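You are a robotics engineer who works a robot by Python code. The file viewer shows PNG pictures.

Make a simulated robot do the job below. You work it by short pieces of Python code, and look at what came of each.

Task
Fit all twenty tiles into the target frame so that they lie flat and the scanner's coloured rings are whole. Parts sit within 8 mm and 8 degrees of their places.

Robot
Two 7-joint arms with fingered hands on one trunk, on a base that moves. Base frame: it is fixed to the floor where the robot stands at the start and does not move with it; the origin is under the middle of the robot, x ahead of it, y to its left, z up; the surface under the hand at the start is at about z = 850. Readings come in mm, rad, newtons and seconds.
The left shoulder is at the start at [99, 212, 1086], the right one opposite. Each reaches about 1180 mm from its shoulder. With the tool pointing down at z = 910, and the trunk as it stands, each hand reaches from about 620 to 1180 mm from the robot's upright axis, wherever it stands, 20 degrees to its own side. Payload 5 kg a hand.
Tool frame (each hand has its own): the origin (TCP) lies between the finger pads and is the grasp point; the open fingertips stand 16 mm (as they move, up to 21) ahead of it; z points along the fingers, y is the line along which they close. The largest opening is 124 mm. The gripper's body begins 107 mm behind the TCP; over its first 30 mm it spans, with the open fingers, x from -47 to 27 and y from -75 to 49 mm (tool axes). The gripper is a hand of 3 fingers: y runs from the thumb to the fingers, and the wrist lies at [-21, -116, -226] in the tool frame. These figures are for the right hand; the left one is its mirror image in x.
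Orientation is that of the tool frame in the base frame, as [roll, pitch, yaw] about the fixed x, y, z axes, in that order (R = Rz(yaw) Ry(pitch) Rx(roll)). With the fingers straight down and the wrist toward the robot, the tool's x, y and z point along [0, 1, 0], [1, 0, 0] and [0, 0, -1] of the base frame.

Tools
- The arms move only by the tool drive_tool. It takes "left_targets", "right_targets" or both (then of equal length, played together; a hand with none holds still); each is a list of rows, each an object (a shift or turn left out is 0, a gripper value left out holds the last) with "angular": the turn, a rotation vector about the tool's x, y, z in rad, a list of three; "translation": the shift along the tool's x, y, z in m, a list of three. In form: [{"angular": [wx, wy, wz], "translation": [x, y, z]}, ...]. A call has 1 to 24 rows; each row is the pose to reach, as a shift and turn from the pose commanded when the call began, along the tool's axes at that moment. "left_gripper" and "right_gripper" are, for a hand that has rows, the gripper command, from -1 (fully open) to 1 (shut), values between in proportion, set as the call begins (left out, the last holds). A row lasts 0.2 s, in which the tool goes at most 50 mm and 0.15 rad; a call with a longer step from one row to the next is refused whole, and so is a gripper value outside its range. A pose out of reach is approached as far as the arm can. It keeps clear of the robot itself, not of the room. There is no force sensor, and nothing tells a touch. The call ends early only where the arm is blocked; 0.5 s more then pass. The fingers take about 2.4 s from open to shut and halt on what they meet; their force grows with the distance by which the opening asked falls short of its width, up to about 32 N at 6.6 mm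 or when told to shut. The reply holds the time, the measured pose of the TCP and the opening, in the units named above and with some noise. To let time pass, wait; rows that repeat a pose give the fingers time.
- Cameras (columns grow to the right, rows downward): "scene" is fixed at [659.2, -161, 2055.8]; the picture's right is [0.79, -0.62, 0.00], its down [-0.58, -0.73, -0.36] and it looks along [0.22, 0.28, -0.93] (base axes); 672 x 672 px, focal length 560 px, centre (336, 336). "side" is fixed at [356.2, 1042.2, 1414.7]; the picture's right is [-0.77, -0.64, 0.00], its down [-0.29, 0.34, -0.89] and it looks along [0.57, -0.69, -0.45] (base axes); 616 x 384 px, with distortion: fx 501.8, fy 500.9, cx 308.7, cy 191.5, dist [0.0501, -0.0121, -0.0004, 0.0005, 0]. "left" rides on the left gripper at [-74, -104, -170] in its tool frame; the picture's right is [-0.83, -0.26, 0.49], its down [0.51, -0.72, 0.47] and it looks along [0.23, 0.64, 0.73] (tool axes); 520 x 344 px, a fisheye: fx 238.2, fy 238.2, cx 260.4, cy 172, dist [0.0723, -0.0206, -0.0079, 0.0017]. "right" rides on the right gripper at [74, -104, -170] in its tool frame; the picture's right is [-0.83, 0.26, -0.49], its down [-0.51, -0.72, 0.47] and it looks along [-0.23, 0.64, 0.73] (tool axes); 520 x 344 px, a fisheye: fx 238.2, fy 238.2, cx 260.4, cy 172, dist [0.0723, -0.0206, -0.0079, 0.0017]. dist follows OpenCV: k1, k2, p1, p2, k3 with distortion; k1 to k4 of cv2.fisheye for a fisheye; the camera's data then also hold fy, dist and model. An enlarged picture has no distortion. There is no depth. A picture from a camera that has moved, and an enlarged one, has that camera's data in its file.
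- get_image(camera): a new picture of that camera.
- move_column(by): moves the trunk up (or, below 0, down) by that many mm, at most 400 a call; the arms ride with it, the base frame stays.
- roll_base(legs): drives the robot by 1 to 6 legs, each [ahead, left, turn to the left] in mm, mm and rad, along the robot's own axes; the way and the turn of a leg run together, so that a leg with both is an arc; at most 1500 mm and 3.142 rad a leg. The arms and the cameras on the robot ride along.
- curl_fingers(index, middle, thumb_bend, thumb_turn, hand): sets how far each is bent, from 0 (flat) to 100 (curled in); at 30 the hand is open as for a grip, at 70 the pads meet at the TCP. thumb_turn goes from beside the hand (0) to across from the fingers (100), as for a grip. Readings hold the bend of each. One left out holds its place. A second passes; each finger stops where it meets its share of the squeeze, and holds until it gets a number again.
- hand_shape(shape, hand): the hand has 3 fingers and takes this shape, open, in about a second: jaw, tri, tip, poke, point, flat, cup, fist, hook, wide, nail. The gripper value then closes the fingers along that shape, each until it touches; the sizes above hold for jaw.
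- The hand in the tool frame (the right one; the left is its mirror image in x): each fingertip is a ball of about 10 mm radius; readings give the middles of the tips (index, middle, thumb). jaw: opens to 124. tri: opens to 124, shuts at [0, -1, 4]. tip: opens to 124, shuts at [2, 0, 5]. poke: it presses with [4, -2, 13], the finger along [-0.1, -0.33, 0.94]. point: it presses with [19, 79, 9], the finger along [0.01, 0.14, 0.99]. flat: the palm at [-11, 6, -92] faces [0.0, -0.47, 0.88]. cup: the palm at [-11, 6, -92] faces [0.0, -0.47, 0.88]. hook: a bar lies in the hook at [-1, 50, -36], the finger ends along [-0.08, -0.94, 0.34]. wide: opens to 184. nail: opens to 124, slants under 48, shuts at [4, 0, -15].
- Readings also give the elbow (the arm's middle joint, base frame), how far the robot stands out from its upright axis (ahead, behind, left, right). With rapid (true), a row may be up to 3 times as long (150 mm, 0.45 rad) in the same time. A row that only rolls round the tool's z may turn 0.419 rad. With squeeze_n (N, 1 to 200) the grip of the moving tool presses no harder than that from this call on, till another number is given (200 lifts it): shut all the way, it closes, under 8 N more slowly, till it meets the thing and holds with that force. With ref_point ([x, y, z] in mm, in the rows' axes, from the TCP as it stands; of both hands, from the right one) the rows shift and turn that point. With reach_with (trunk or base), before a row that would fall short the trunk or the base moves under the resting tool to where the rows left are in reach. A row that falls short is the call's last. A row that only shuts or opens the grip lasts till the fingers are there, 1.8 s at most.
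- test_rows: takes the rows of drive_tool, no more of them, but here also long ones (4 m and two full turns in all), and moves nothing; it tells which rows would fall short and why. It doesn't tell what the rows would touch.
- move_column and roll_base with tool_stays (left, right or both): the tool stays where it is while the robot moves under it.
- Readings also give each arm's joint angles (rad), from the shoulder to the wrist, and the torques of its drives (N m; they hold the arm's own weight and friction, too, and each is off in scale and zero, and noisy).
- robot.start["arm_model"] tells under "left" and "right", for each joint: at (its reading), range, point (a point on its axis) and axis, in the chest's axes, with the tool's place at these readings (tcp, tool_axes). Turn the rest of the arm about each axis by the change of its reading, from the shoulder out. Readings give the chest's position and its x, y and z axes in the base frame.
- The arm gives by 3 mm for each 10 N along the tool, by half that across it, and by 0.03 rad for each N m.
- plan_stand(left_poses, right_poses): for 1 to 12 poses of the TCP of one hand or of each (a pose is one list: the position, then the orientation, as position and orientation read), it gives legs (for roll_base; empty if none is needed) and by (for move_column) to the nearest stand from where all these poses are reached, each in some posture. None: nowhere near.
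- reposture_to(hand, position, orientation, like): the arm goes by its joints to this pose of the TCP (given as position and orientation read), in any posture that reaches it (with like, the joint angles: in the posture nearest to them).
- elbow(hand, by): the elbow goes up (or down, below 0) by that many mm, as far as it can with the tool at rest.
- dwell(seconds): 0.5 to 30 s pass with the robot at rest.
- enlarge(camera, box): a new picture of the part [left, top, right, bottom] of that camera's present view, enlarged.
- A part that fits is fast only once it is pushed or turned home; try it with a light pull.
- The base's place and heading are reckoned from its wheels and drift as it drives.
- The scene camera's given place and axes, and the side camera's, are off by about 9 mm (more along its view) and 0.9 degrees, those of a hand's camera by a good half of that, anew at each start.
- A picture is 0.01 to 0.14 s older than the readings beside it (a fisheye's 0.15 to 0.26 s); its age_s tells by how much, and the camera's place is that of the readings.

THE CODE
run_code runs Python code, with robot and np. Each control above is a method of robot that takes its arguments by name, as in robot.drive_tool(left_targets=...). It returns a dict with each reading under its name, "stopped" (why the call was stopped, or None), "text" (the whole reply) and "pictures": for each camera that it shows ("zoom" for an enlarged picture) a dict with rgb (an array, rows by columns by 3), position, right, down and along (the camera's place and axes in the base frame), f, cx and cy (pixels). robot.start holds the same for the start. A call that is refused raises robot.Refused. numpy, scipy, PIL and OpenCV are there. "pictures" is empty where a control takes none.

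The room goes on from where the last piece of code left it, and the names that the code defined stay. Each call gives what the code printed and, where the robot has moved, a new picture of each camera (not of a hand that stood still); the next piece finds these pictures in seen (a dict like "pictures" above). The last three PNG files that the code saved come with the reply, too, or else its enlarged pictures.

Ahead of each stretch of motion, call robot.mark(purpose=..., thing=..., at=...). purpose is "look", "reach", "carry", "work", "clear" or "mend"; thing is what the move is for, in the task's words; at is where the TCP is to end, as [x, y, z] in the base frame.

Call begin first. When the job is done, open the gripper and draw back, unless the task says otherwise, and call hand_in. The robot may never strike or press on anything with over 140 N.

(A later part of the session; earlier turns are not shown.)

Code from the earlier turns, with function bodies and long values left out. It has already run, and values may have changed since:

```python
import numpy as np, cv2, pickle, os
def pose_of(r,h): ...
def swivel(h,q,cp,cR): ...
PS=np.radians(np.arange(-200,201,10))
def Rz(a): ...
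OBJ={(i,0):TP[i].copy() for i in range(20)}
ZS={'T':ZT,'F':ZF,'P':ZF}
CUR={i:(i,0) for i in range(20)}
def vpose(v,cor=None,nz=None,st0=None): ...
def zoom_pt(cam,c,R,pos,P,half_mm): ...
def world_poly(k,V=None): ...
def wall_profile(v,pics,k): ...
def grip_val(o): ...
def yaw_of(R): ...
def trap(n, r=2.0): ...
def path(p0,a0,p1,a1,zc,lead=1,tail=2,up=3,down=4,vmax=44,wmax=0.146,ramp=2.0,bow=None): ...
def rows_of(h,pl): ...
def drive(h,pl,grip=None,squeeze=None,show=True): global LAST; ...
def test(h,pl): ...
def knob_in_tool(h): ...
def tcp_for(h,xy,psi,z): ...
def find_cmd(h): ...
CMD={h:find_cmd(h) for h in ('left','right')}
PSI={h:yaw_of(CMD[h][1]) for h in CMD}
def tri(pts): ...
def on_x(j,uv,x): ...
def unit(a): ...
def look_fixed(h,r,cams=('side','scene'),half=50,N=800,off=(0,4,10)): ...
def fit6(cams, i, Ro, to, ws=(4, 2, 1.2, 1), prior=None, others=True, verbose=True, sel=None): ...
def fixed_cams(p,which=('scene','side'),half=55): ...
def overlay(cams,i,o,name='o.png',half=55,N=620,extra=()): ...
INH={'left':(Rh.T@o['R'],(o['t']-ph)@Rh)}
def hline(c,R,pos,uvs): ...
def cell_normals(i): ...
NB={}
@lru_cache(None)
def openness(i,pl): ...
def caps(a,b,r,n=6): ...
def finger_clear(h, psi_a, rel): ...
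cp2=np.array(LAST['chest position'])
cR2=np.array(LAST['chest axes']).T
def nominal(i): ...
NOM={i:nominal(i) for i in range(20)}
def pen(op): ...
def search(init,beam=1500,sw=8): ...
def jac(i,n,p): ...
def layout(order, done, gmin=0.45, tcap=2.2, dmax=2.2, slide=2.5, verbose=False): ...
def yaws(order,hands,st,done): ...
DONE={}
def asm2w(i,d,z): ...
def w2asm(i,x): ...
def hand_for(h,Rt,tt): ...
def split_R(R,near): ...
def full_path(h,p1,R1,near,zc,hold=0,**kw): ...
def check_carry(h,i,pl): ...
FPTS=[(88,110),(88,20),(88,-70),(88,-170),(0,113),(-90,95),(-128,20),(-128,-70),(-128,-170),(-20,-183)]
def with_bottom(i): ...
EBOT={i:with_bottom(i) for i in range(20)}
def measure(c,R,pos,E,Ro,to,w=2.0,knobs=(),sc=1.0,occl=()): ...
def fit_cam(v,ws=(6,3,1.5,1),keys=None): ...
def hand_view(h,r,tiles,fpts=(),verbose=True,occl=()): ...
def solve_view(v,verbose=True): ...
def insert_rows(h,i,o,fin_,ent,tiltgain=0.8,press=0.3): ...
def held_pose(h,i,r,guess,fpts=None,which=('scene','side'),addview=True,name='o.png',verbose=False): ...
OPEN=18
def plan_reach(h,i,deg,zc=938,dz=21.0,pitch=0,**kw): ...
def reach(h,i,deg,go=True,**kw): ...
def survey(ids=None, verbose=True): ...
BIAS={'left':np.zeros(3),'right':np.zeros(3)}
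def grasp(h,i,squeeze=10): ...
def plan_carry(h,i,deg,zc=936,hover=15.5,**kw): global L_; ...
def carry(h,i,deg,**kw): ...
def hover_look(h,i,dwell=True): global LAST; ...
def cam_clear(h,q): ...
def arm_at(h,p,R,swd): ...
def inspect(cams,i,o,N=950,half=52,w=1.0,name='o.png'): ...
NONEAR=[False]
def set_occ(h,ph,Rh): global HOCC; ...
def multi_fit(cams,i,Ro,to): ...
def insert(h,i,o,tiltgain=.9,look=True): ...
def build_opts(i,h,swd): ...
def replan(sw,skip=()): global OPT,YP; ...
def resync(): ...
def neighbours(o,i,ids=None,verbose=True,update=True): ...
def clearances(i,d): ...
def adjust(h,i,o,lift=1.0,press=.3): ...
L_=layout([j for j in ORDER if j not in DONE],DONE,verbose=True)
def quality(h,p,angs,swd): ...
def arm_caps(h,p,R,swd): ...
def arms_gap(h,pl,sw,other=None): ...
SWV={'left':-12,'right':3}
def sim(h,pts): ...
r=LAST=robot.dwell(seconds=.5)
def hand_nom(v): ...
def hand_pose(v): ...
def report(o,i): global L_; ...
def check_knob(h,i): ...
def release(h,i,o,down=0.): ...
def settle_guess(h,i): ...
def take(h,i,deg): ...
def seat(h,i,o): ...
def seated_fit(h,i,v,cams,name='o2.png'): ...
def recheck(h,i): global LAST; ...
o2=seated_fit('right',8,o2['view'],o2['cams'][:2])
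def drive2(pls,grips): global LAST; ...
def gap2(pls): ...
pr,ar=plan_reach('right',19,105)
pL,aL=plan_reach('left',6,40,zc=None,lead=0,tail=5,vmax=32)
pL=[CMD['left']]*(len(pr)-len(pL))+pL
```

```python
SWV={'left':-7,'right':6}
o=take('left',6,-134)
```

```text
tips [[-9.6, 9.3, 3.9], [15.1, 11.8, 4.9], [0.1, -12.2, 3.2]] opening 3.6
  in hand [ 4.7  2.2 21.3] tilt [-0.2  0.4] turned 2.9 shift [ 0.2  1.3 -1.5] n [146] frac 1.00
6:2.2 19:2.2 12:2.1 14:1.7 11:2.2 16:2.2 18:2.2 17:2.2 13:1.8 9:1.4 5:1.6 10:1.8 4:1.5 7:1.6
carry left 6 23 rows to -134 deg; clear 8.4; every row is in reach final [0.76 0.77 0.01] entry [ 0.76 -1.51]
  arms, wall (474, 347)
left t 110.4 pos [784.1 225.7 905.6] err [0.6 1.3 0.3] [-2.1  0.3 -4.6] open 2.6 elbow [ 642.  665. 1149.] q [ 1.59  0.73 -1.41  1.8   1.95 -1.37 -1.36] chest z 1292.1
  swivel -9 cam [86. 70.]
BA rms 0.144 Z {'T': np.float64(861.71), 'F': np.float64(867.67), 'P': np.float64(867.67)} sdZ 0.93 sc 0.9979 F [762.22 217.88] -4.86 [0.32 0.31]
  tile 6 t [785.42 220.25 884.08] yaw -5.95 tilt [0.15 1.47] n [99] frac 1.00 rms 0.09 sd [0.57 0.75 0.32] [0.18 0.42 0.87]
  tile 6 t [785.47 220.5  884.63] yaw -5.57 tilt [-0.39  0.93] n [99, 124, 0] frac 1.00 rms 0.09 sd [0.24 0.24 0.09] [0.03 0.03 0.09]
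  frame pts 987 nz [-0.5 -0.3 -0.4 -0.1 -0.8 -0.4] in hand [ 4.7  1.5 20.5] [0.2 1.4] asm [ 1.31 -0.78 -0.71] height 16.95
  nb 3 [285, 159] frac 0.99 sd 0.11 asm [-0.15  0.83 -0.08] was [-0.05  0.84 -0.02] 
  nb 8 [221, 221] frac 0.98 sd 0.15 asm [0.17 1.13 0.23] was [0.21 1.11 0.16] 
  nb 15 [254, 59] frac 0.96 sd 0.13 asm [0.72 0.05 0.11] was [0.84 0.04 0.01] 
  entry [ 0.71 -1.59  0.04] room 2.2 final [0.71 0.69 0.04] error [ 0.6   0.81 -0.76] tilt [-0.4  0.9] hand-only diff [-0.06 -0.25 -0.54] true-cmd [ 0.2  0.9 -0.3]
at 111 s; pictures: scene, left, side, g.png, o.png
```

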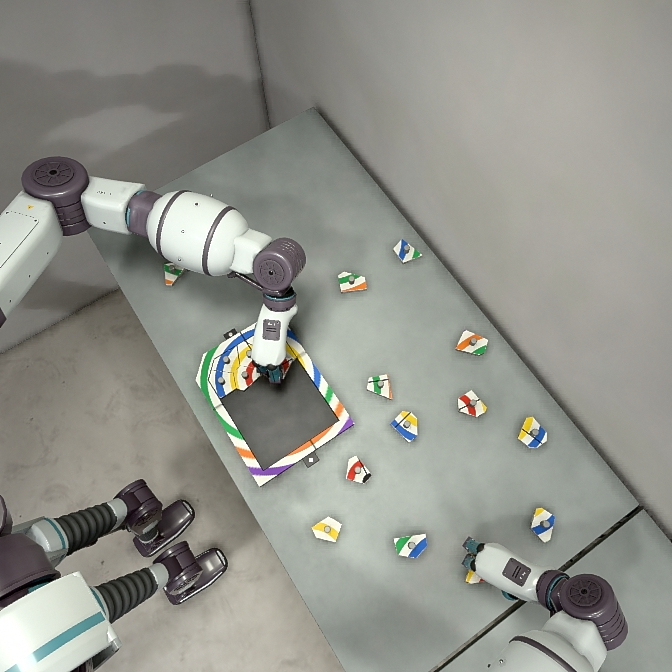

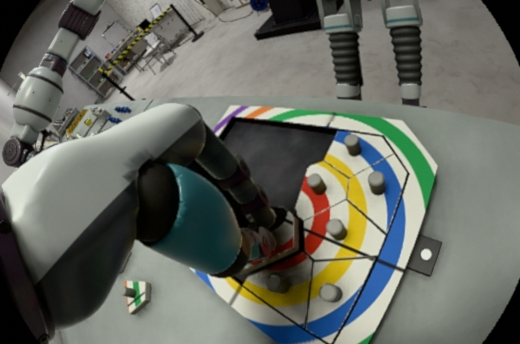

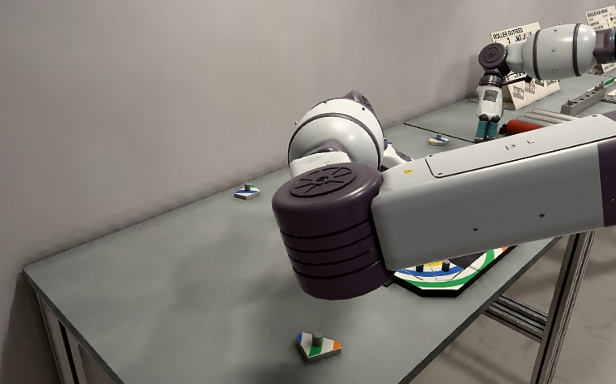

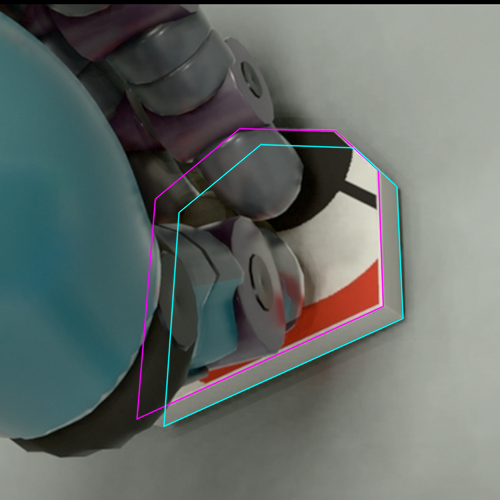

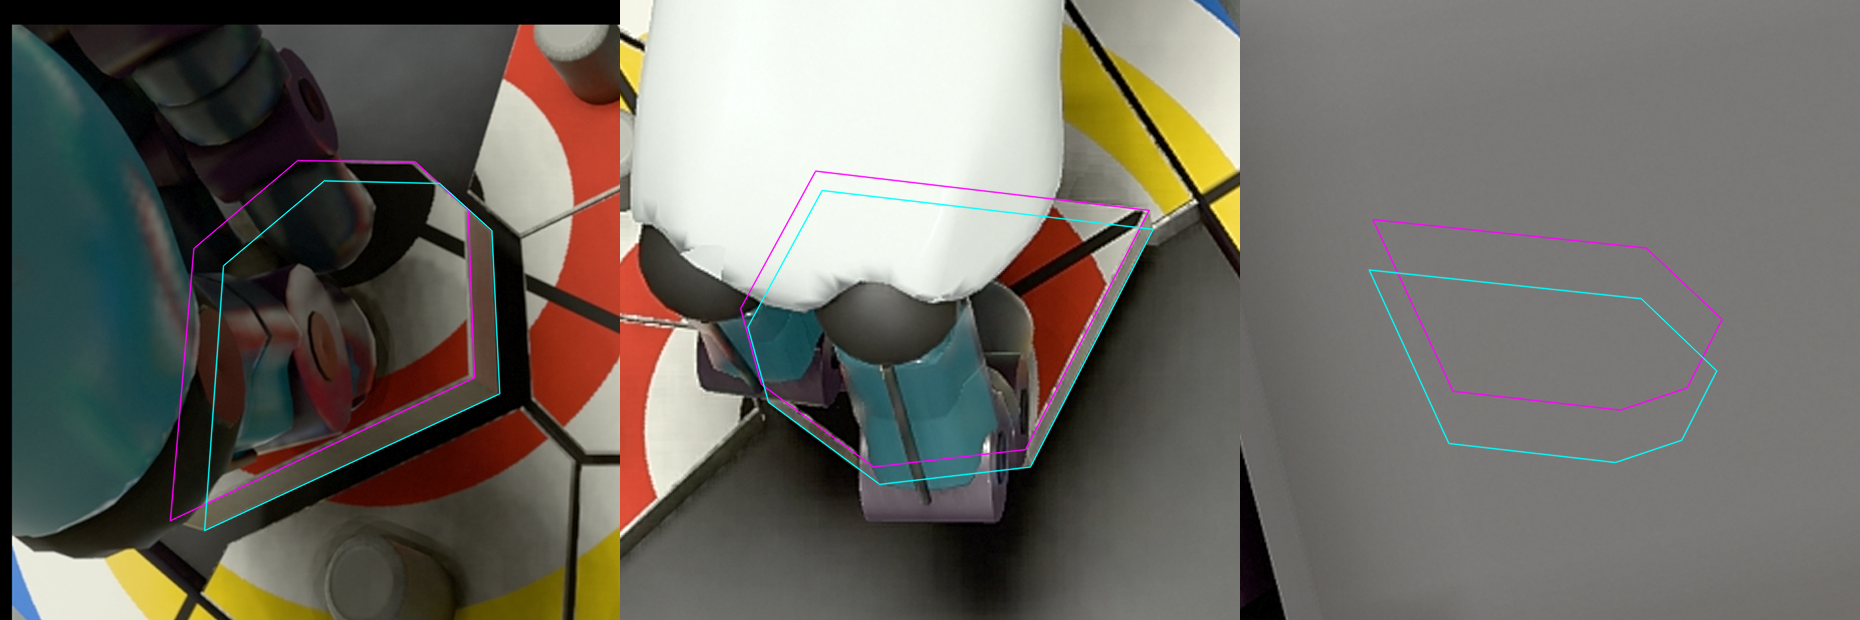

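```python
o2=seat('left',6,o)
```

```text
left t 112.5 pos [782.4 226.5 889. ] err [-0.3  0.7  1.7] [-2.1 -2.  -0.8] open 2.5 elbow [ 635.  667. 1143.] q [ 1.57  0.73 -1.41  1.8   1.91 -1.34 -1.36] chest z 1292.1
  seated 6 asm [0.11 0.11 0.13] height -0.13 (by grip -0.15) tilt [0.3 0.2] n [74, 75] frac 0.99 rms 0.08 slip [-0.1  0.   0. ]
  nb 3 [281, 149] frac 0.99 sd 0.11 asm [-0.11  0.86 -0.06] was [-0.15  0.83 -0.08] 
  nb 8 [217, 207] frac 0.97 sd 0.16 asm [0.17 1.12 0.22] was [0.17 1.13 0.23] 
  nb 15 [243, 82] frac 0.93 sd 0.14 asm [0.74 0.05 0.11] was [0.72 0.05 0.11] 
  off target [-0.6  -0.58  0.09] gaps {15: [1.3, 1.3], 8: [1.2, 1.2], 3: [1.8, 1.7]}
at 113 s; pictures: scene, left, side, o2.png
```

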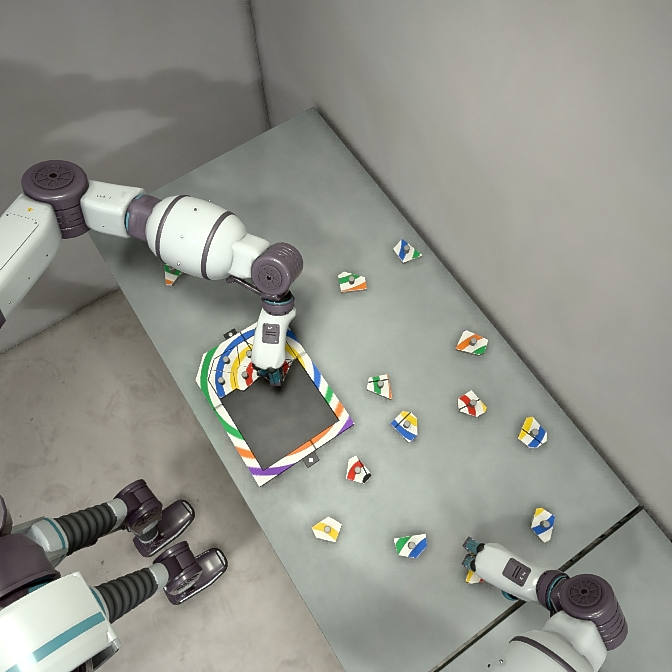

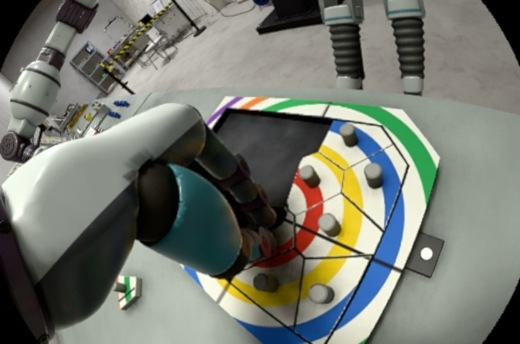

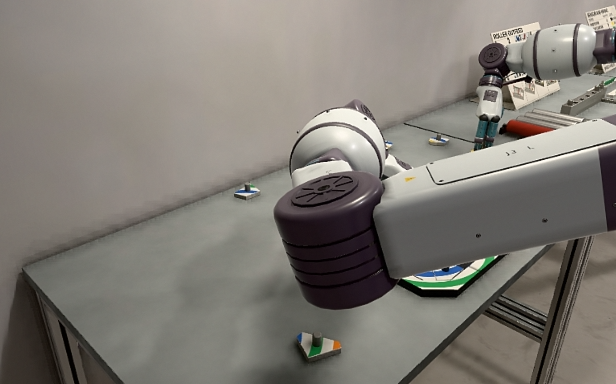

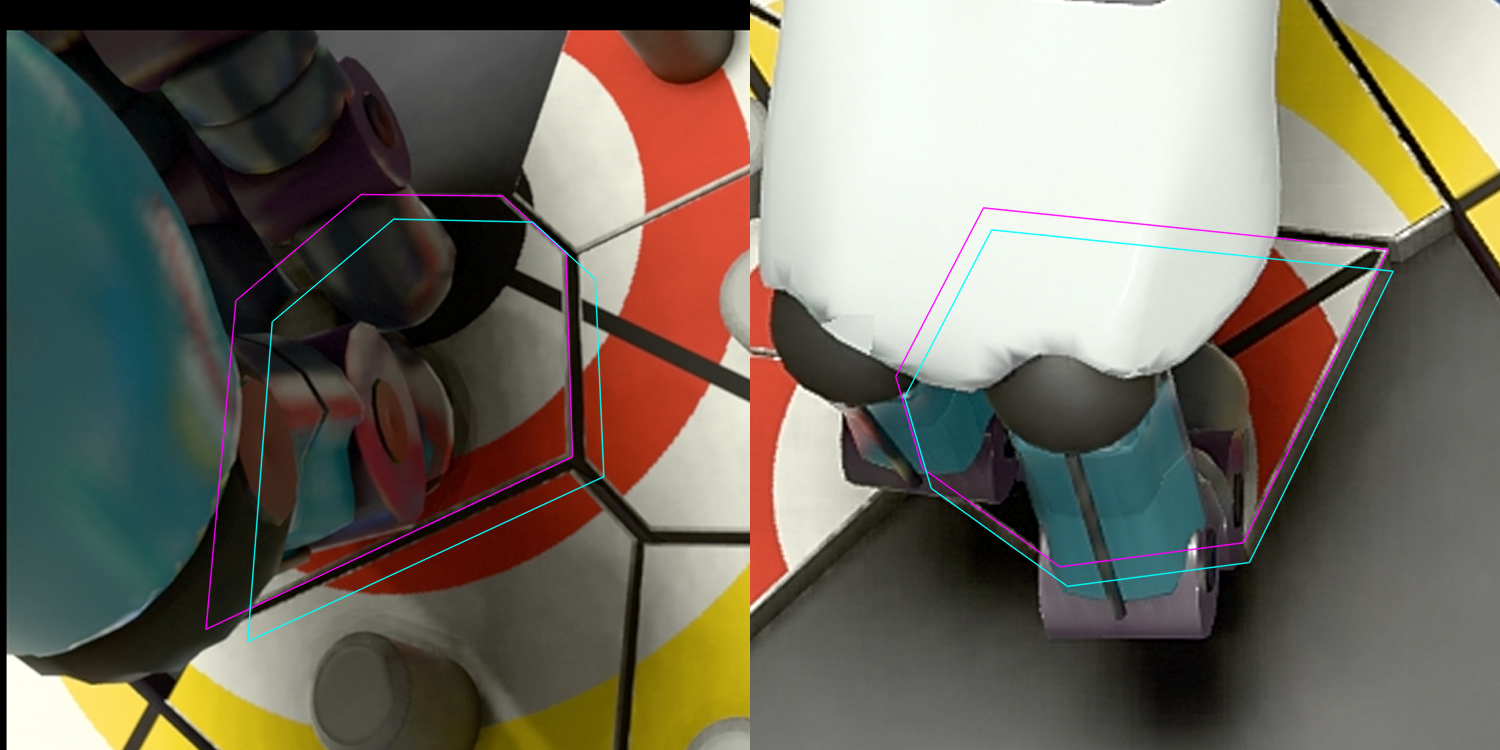

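```python
import inspect
release('left',6,o2)
r=reach('left',5,-90,go=False)
print(r if not isinstance(r,tuple) else [type(x) for x in r])
```

```text
reach left 5 15 rows; every row is in reach
[(array([782.72528925, 225.80755547, 894.03763599]), array([[ 0.73293575, -0.6800636 , -0.01785155],
       [-0.68029699, -0.73264036, -0.02083527],
       [ 0.00109054,  0.02741527, -0.99962354]])), (array([782.72528925, 225.80755547, 912.63709769]), array([[ 0.73293575, -0.6800636 , -0.01785155],
       [-0.68029699, -0.73264036, -0.02083527],
       [ 0.00109054,  0.02741527, -0.99962354]])), (array([781.2427914 , 236.63281996, 931.23655938]), array([[ 0.74863924, -0.66276427, -0.01681721],
       [-0.66297675, -0.74835697, -0.02058312],
       [ 0.00105648,  0.02655875, -0.9996467 ]])), (array([776.79529783, 269.10861344, 938.        ]), array([[ 7.93261389e-01, -6.08723709e-01, -1.38497184e-02],
       [-6.08880496e-01, -7.93019527e-01, -1.96104909e-02],
       [ 9.54273589e-04,  2.39890687e-02, -9.99711765e-01]])), (array([770.86530642, 312.40967141, 938.        ]), array([[ 8.46654559e-01, -5.32044170e-01, -1.02498186e-02],
       [-5.32142264e-01, -8.46466881e-01, -1.78446102e-02],
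       [ 8.17988866e-04,  2.05625823e-02, -9.99788233e-01]])), (array([764.935315  , 355.71072938, 938.        ]), array([[ 8.92648518e-01, -4.50697228e-01, -7.11562054e-03],
       [-4.50752880e-01, -8.92512393e-01, -1.56035298e-02],
       [ 6.81688111e-04,  1.71358542e-02, -9.99852938e-01]])), (array([759.00532358, 399.01178735, 938.        ]), array([[ 9.30841176e-01, -3.65396275e-01, -4.50195820e-03],
       [-3.65423601e-01, -9.30751109e-01, -1.29601089e-02],
       [ 5.45372929e-04,  1.37089248e-02, -9.99905880e-01]])), (array([753.07533217, 442.31284532, 938.        ]), array([[ 9.60898615e-01, -2.76889563e-01, -2.45401184e-03],
       [-2.76900136e-01, -9.60846738e-01, -9.99306064e-03],
       [ 4.09044923e-04,  1.02818343e-02, -9.99947057e-01]])), (array([747.14534075, 485.61390329, 938.        ]), array([[ 9.82558010e-01, -1.85953604e-01, -1.00671640e-03],
       [-1.85956129e-01, -9.82534616e-01, -6.78577552e-03],
       [ 2.72705696e-04,  6.85462317e-03, -9.99976470e-01]])), (array([741.21534933, 528.91496126, 938.        ]), array([[ 9.95629932e-01, -9.33863183e-02, -1.84306001e-04],
       [-9.33864006e-02, -9.95624050e-01, -3.42508781e-03],
       [ 1.36356854e-04,  3.42733162e-03, -9.99994117e-01]])), (array([736.76785577, 561.39075474, 933.40895527]), array([[ 9.99726683e-01, -2.33786029e-02,  1.40489722e-05],
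       [-2.33785823e-02, -9.99726316e-01, -8.57397243e-04],
       [ 3.40898769e-05,  8.56834457e-04, -9.99999632e-01]])), (array([735.28535792, 572.21601923, 919.63582109]), array([[ 1.000000e+00,  6.123234e-17,  0.000000e+00],
       [ 6.123234e-17, -1.000000e+00,  0.000000e+00],
       [ 0.000000e+00,  0.000000e+00, -1.000000e+00]])), (array([735.28535792, 572.21601923, 901.27164218]), array([[ 1.000000e+00,  6.123234e-17,  0.000000e+00],
       [ 6.123234e-17, -1.000000e+00,  0.000000e+00],
       [ 0.000000e+00,  0.000000e+00, -1.000000e+00]])), (array([735.28535792, 572.21601923, 887.49850799]), array([[ 1.000000e+00,  6.123234e-17,  0.000000e+00],
       [ 6.123234e-17, -1.000000e+00,  0.000000e+00],
       [ 0.000000e+00,  0.000000e+00, -1.000000e+00]])), (array([735.28535792, 572.21601923, 882.90746326]), array([[ 1.000000e+00,  6.123234e-17,  0.000000e+00],
       [ 6.123234e-17, -1.000000e+00,  0.000000e+00],
       [ 0.000000e+00,  0.000000e+00, -1.000000e+00]]))]
at 114 s; pictures: scene, left, side
```

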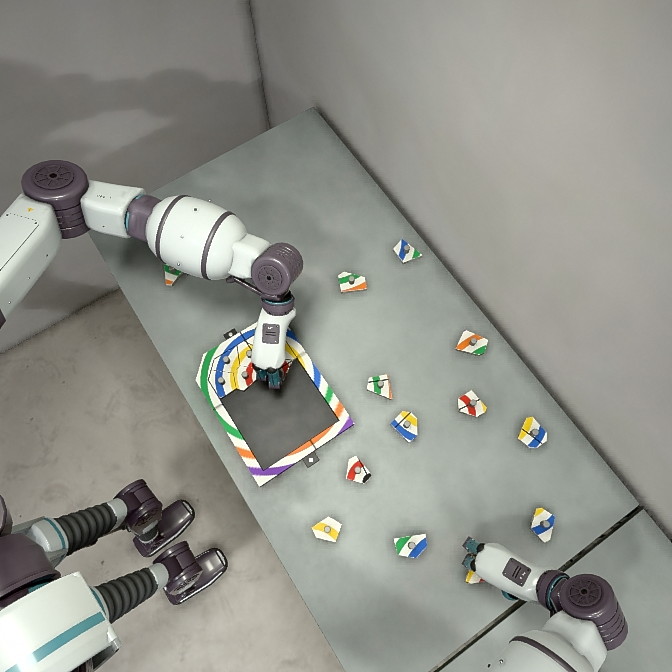

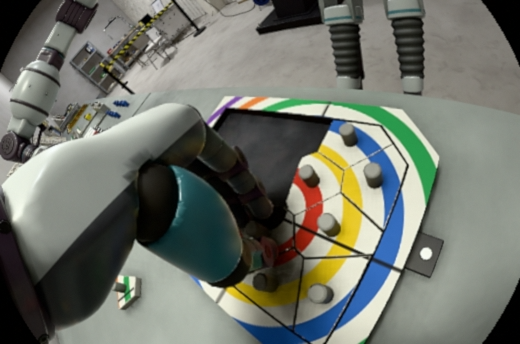

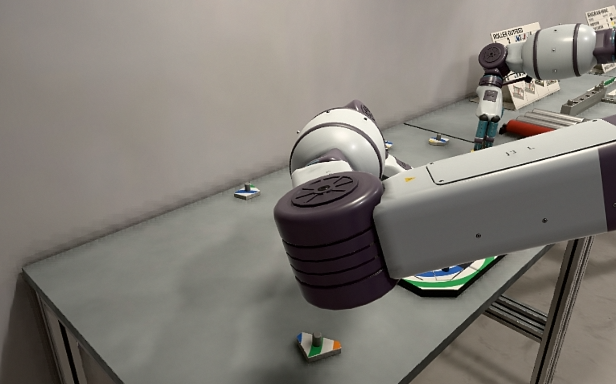

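```python
r=reach('left',5,-90)
survey()
k=check_knob('right',19)
```

```text
reach left 5 15 rows; every row is in reach
left t 117.7 pos [735.5 572.7 883.8] err [0.2 0.5 0.9] [-0.6  0.  -4. ] open 18.8 elbow [ 365.  848. 1246.] q [ 1.4   1.45 -1.34  1.9   2.06 -1.06 -1.38] chest z 1290.7
  placed 1 278 0.10 moved [ 0.  0. -0.] asm [-0.87  0.41  0.83]
  placed 0 244 0.07 moved [ 0.    0.   -0.01] asm [0.79 0.21 0.3 ]
  placed 3 286 0.10 moved [ 0.06 -0.03  0.04] asm [-0.05  0.84 -0.02]
  placed 15 263 0.08 moved [ 0.1  -0.02 -0.09] asm [0.84 0.04 0.01]
  placed 2 277 0.08 moved [ 0.  0. -0.] asm [-0.1   0.13  0.83]
  placed 8 225 0.06 moved [ 0.04 -0.   -0.06] asm [0.21 1.12 0.16]
  placed 6 252 0.06 moved [ 0.02 -0.15  0.01] asm [ 0.14 -0.03  0.14]
  knob in tool [-3.2  1.7 21.2] n [172] frac 0.99 swivel 6 cam [80. 77.]
at 118 s; pictures: scene, left, side, k.png
```

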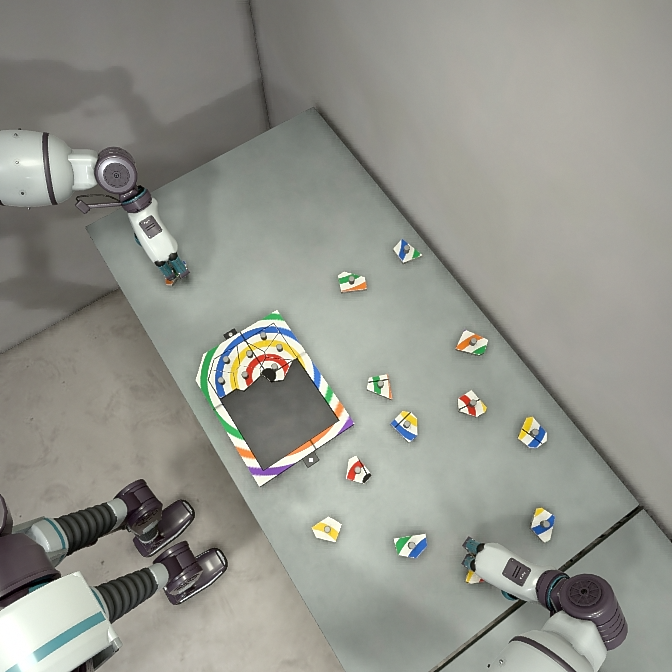

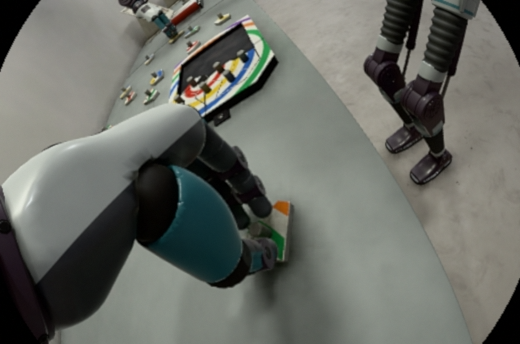

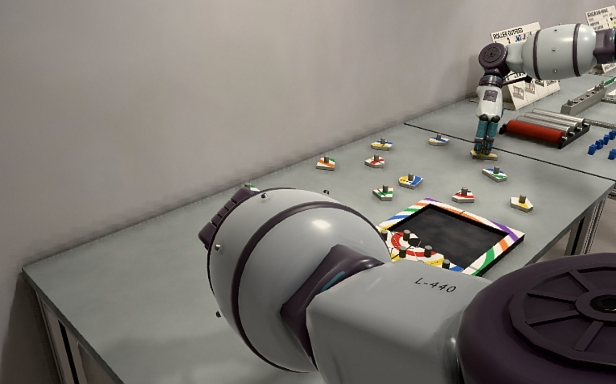

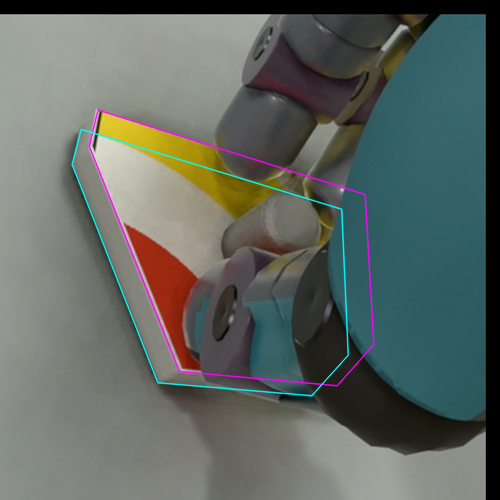

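```python
o=take('right',19,-15)
```

```text
tips [[8.2, 8.4, 4.6], [-14.8, 10.8, 4.8], [0.1, -13.2, 4.1]] opening 1.9
  in hand [-3.9  1.9 20. ] tilt [ 0.7 -0.3] turned -1.2 shift [0.8 1.5 1. ] n [179] frac 0.99
19:2.0 12:2.1 14:1.6 11:2.2 16:2.1 18:1.8 17:2.1 13:2.0 9:1.3 5:1.4 10:1.6 4:1.5 7:1.5
carry right 19 19 rows to -15 deg; clear 22.5; every row is in reach final [0.67 0.55 0.04] entry [-0.89 -1.95]
  arms, wall (230, 257)
right t 123.3 pos [806.  174.8 902.5] err [-1.2 -0.2 -0.6] [ 2.7 -0.5  4.9] open 0.6 elbow [ 679. -256. 1114.] q [ 1.57  0.52 -1.55  2.18  0.51 -1.82  1.8 ] chest z 1290.8
  swivel -12 cam [-83.  74.]
BA rms 0.144 Z {'T': np.float64(861.69), 'F': np.float64(867.65), 'P': np.float64(867.65)} sdZ 0.93 sc 0.9979 F [762.25 217.89] -4.85 [0.3 0.3]
  tile 19 t [807.8  172.01 882.85] yaw -3.65 tilt [-1.04  0.31] n [137] frac 0.98 rms 0.09 sd [0.41 0.25 0.18] [0.14 0.16 0.39]
  tile 19 t [807.69 172.02 883.17] yaw -3.49 tilt [-0.87  0.49] n [135, 104, 131] frac 0.95 rms 0.13 sd [0.13 0.11 0.08] [0.03 0.03 0.06]
  frame pts 1210 nz [ 0.1 -1.1 -0.4 -0.3 -0.3  0.2] in hand [-4.5  0.7 20.3] [1.3 2.7] asm [-2.66 -1.88  1.37] height 15.52
  nb 6 [213, 7] frac 0.99 sd 0.14 asm [0.08 0.09 0.13] was [ 0.14 -0.03  0.14] 
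  nb 15 [246, 107] frac 0.97 sd 0.11 asm [0.84 0.1  0.07] was [0.84 0.04 0.01] 
  entry [-0.93 -1.87  0.04] room 2.1 final [0.67 0.63 0.04] error [-1.73 -0.01  1.32] tilt [-0.9  0.5] hand-only diff [ 0.11 -0.02 -0.33] true-cmd [0.1 1.6 0.3]
at 124 s; pictures: scene, right, side, g.png, o.png
```

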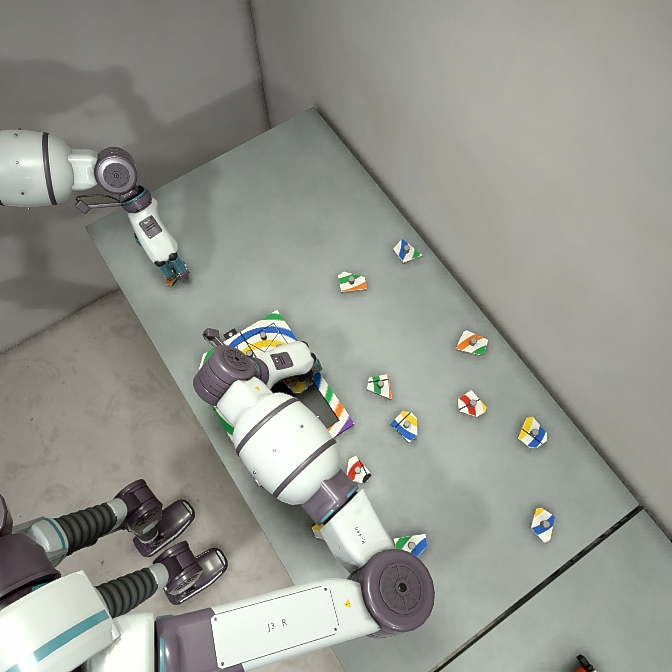

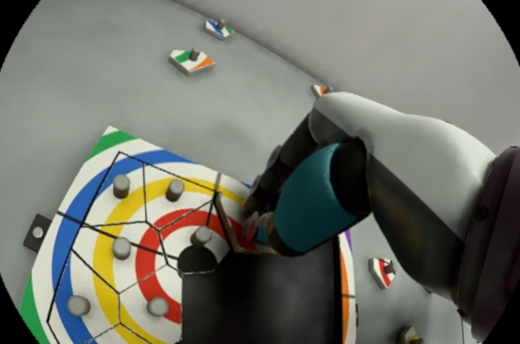

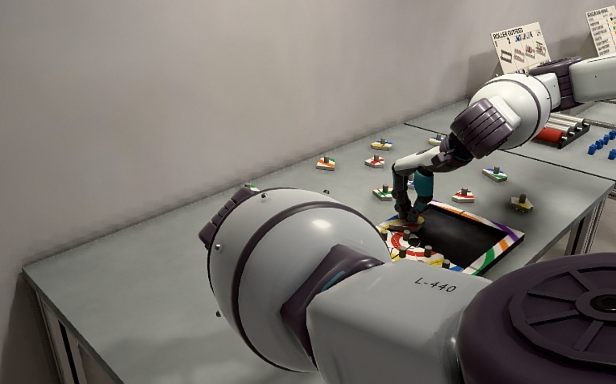

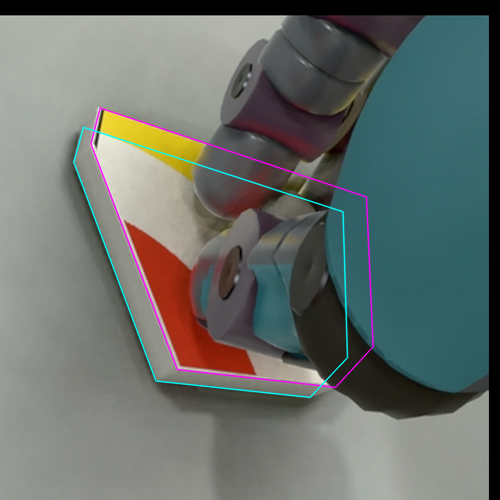

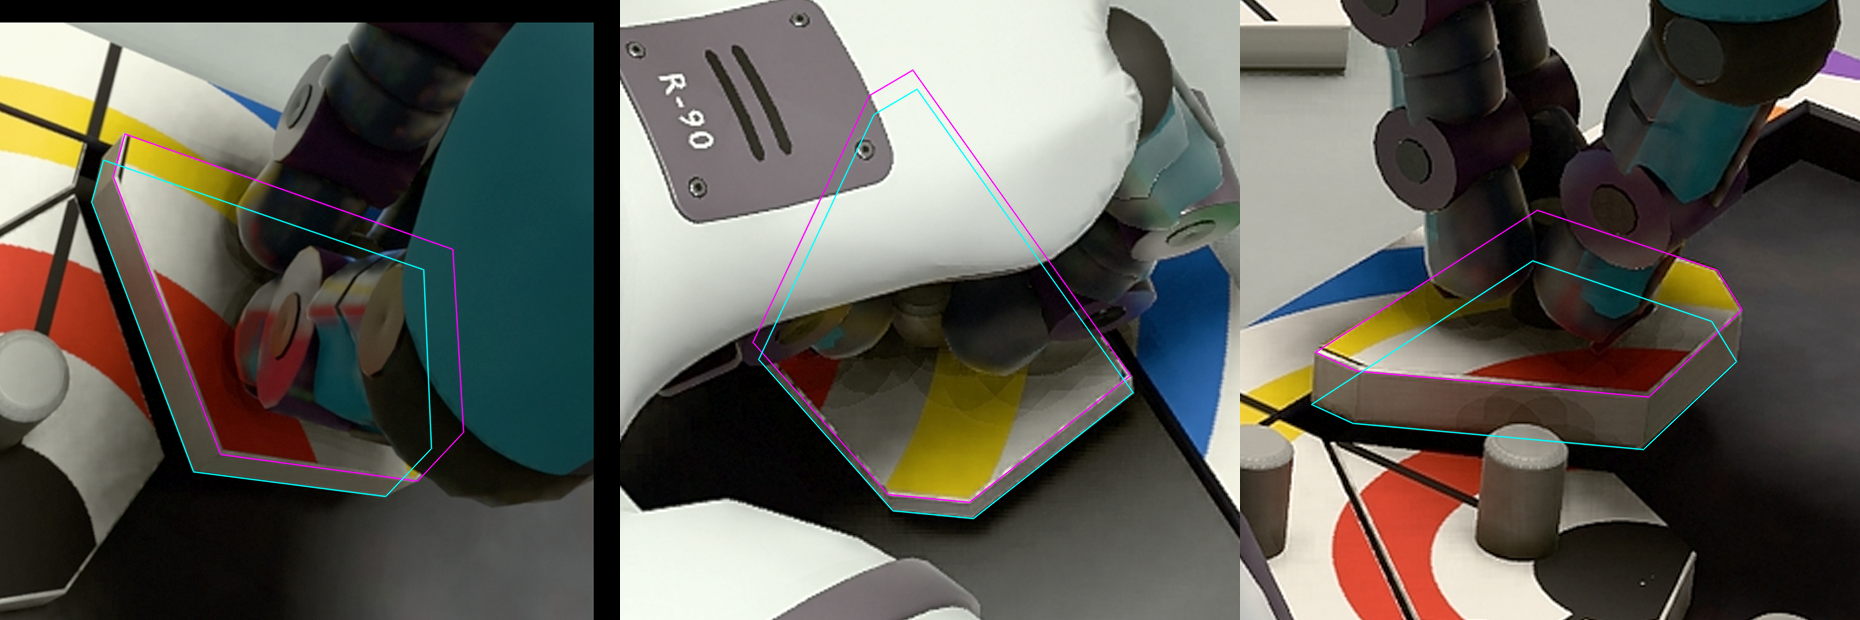

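```python
o2=seat('right',19,o)
```

```text
right t 125.4 pos [810.3 177.4 887. ] err [-0.3  0.4  0.5] [ 1.6 -3.5  2.9] open 0.7 elbow [ 674. -257. 1104.] q [ 1.54  0.52 -1.56  2.16  0.47 -1.8   1.83] chest z 1290.8
  seated 19 asm [0.89 0.53 0.11] height 0.06 (by grip -0.02) tilt [-0.1 -0.1] n [81, 69] frac 0.97 rms 0.13 slip [-0.2  0.1  0.1]
  nb 6 [210, 5] frac 0.97 sd 0.14 asm [0.06 0.05 0.11] was [0.08 0.09 0.13] 
  nb 15 [250, 114] frac 0.96 sd 0.11 asm [0.81 0.01 0.04] was [0.84 0.1  0.07] 
  off target [ 0.22 -0.11  0.07] gaps {15: [0.4, 0.4], 6: [1.0, 1.0], 'w': [0.2, 0.3]}
at 126 s; pictures: scene, right, side, o2.png
```

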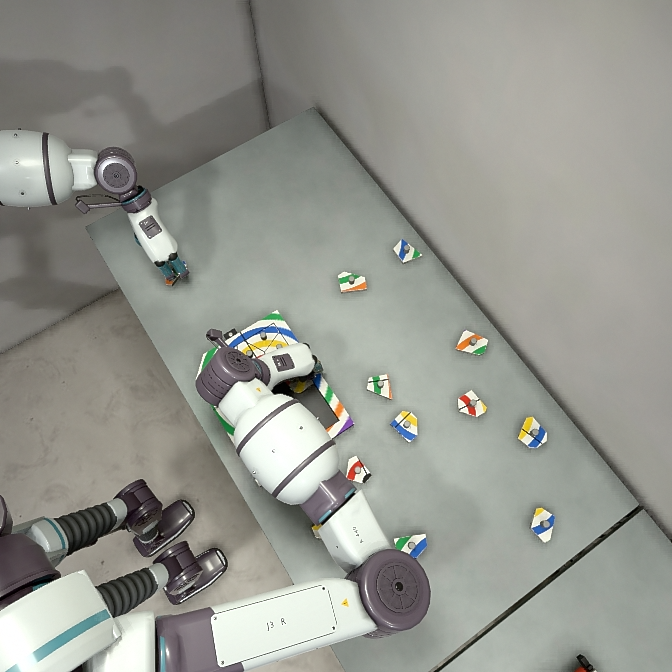

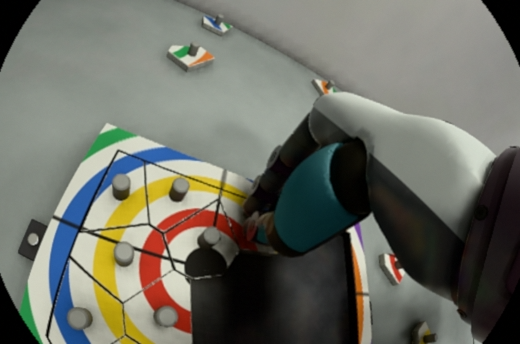

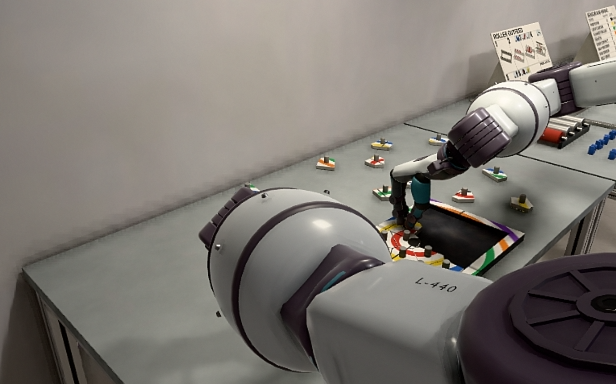

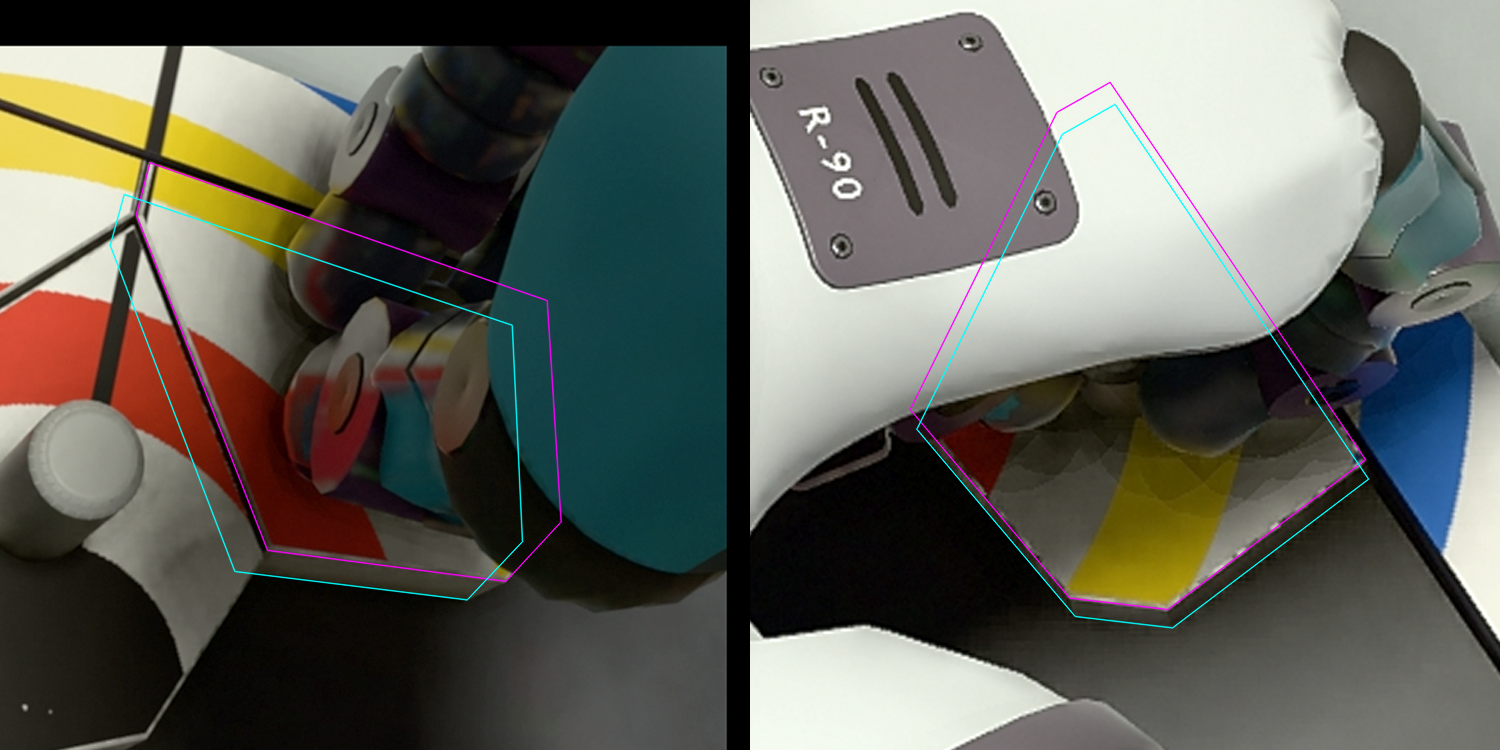

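```python
print(SWV)
replan({'left':-9,'right':SWV['right']},skip=[19])
print({k:(round(v[0]),round(v[1])) for k,v in YP.items()})
```

```text
{'left': np.float64(-8.730443988394399), 'right': np.float64(-12.168249963783541)}
12 right 10 > 3 fingers 9.0 [  0.88   0.18 110.   110.  ]
14 right -20 > 79 fingers 4.7 [  0.34   0.67 110.   110.  ]
11 right 90 > 11 fingers 9.0 [  0.62   0.38  72.77 110.  ]
16 right 160 > -7 fingers 7.9 [  0.21   0.14  57.42 110.  ]
18 right -10 > 109 fingers 9.0 [  0.52   0.57 110.   110.  ]
17 right 90 > 69 fingers 6.2 [  0.3    0.39  66.74 110.  ]
13 right 60 > 46 fingers 9.0 [  0.41   0.46  87.12 110.  ]
9 right -30 > 124 fingers 9.0 [  0.68   0.66 110.    83.25]
5 left -90 > -59 fingers 9.0 [  0.7    0.46  75.68 110.  ]
10 left -10 > -78 fingers 8.0 [  0.68   0.79 110.   110.  ]
4 left 20 > 4 fingers 9.0 [  0.67   0.34 110.   110.  ]
7 left -40 > -17 fingers 9.0 [  1.11   0.55 110.   110.  ]
{12: (10, 3), 14: (-20, 79), 11: (90, 11), 16: (160, -7), 18: (-10, 109), 17: (90, 69), 13: (60, 46), 9: (-30, 124), 5: (-90, -59), 10: (-10, -78), 4: (20, 4), 7: (-40, -17)}
at 126 s; pictures: none, as the robot has not moved
```

```python
release('right',19,o2)
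r=reach('right',12,10); k=check_knob('right',12); survey()
```

```text
reach right 12 13 rows; every row is in reach
right t 130.5 pos [927.4 -53.2 881.7] err [ 0.6  0.2 -0.2] [-0.9 -0.8 -1.3] open 20.7 elbow [ 544. -434. 1181.] q [ 1.59  1.01 -1.5   1.98  0.75 -1.    1.  ] chest z 1292.9
  knob in tool [-4.   1.4 22.4] n [125] frac 0.98 swivel -1 cam [-84.  72.]
  placed 1 278 0.10 moved [-0.  0.  0.] asm [-0.87  0.42  0.84]
  placed 0 243 0.06 moved [ 0. -0. -0.] asm [0.79 0.21 0.3 ]
  placed 3 288 0.10 moved [ 0.   -0.   -0.01] asm [-0.05  0.84 -0.03]
  placed 15 266 0.08 moved [ 0.03  0.03 -0.01] asm [0.83 0.04 0.03]
  placed 2 277 0.08 moved [-0.  0. -0.] asm [-0.1   0.13  0.83]
  placed 8 225 0.06 moved [-0.  0.  0.] asm [0.2  1.12 0.16]
  placed 6 252 0.06 moved [ 0.07 -0.09  0.03] asm [ 0.14 -0.03  0.14]
  placed 19 289 0.07 moved [-0.13 -0.69 -0.17] asm [ 0.82 -0.17 -0.06]
at 131 s; pictures: scene, right, side, k.png
```

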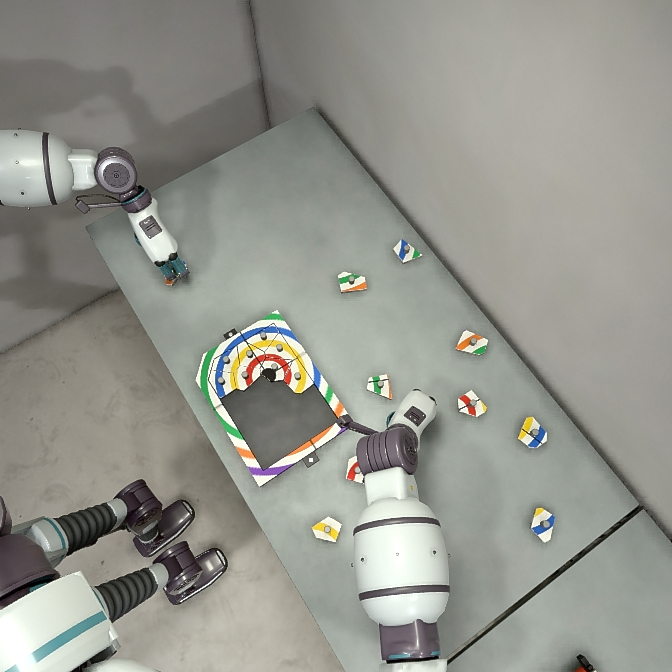

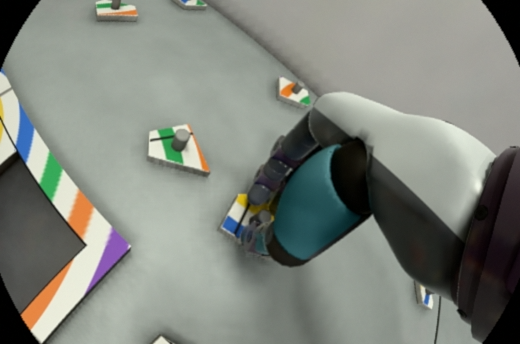

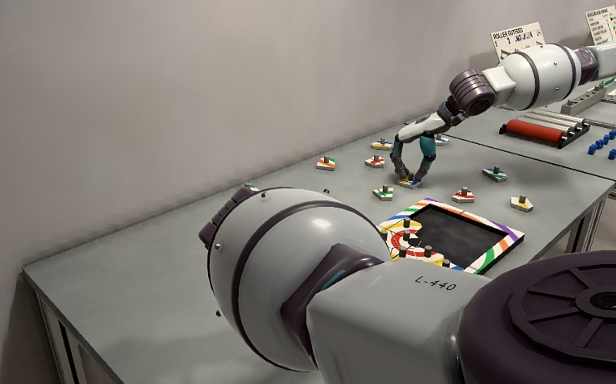

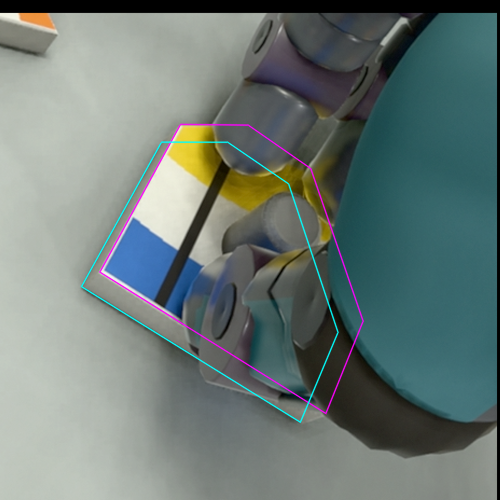

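```python
o=take('right',12,3)
```

```text
tips [[7.6, 9.4, 3.9], [-16.0, 9.9, 5.8], [-0.4, -12.5, 2.8]] opening 3.9
  in hand [-4.7  1.6 20.4] tilt [1.1 0.1] turned -4.7 shift [ 1.6 -0.6 -1.1] n [131] frac 0.95
12:2.1 14:1.6 11:2.2 16:2.2 18:1.9 17:2.1 13:1.8 9:1.3 5:1.4 10:1.6 4:1.5 7:1.3
carry right 12 13 rows to 3 deg; clear 23.4; every row is in reach final [-0.51  0.37  0.08] entry [ 1.13 -2.13]
  arms, wall (259, 255)
right t 135.5 pos [668.1 213.7 903.8] err [0.7 0.2 0.3] [ 2.  -3.6  4.7] open 4.2 elbow [ 674. -238. 1085.] q [ 1.51  0.48 -1.65  2.44  0.39 -1.86  1.73] chest z 1291.2
  swivel -15 cam [-79.  78.]
BA rms 0.144 Z {'T': np.float64(861.74), 'F': np.float64(867.7), 'P': np.float64(867.7)} sdZ 0.93 sc 0.9978 F [762.32 217.92] -4.85 [0.3  0.29]
  tile 12 t [671.49 210.6  884.06] yaw -5.41 tilt [ 1.4  -1.23] n [130] frac 0.99 rms 0.09 sd [0.36 0.28 0.21] [0.19 0.12 0.35]
  tile 12 t [671.06 210.95 884.88] yaw -4.96 tilt [ 2.12 -0.51] n [162, 102, 177] frac 1.00 rms 0.13 sd [0.11 0.11 0.07] [0.02 0.03 0.04]
  frame pts 1364 nz [ 0.8 -0.5 -0.7 -1.  -0.4 -0.6] in hand [-3.4  0.7 19.1] [-1.7  2. ] asm [ 1.32 -1.34 -0.11] height 17.18
  nb 2 [264, 21] frac 0.85 sd 0.15 asm [-0.03  0.15  0.85] was [-0.1   0.13  0.83] 
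  nb 8 [202, 107] frac 0.99 sd 0.19 asm [0.2  1.14 0.11] was [0.2  1.12 0.16] 
  entry [ 1.14 -2.12  0.08] room 2.1 final [-0.51  0.38  0.08] error [ 0.18  0.78 -0.19] tilt [ 2.1 -0.5] hand-only diff [ 0.43 -0.35 -0.82] true-cmd [1.9 0.7 0.5]
at 136 s; pictures: scene, right, side, g.png, o.png
```

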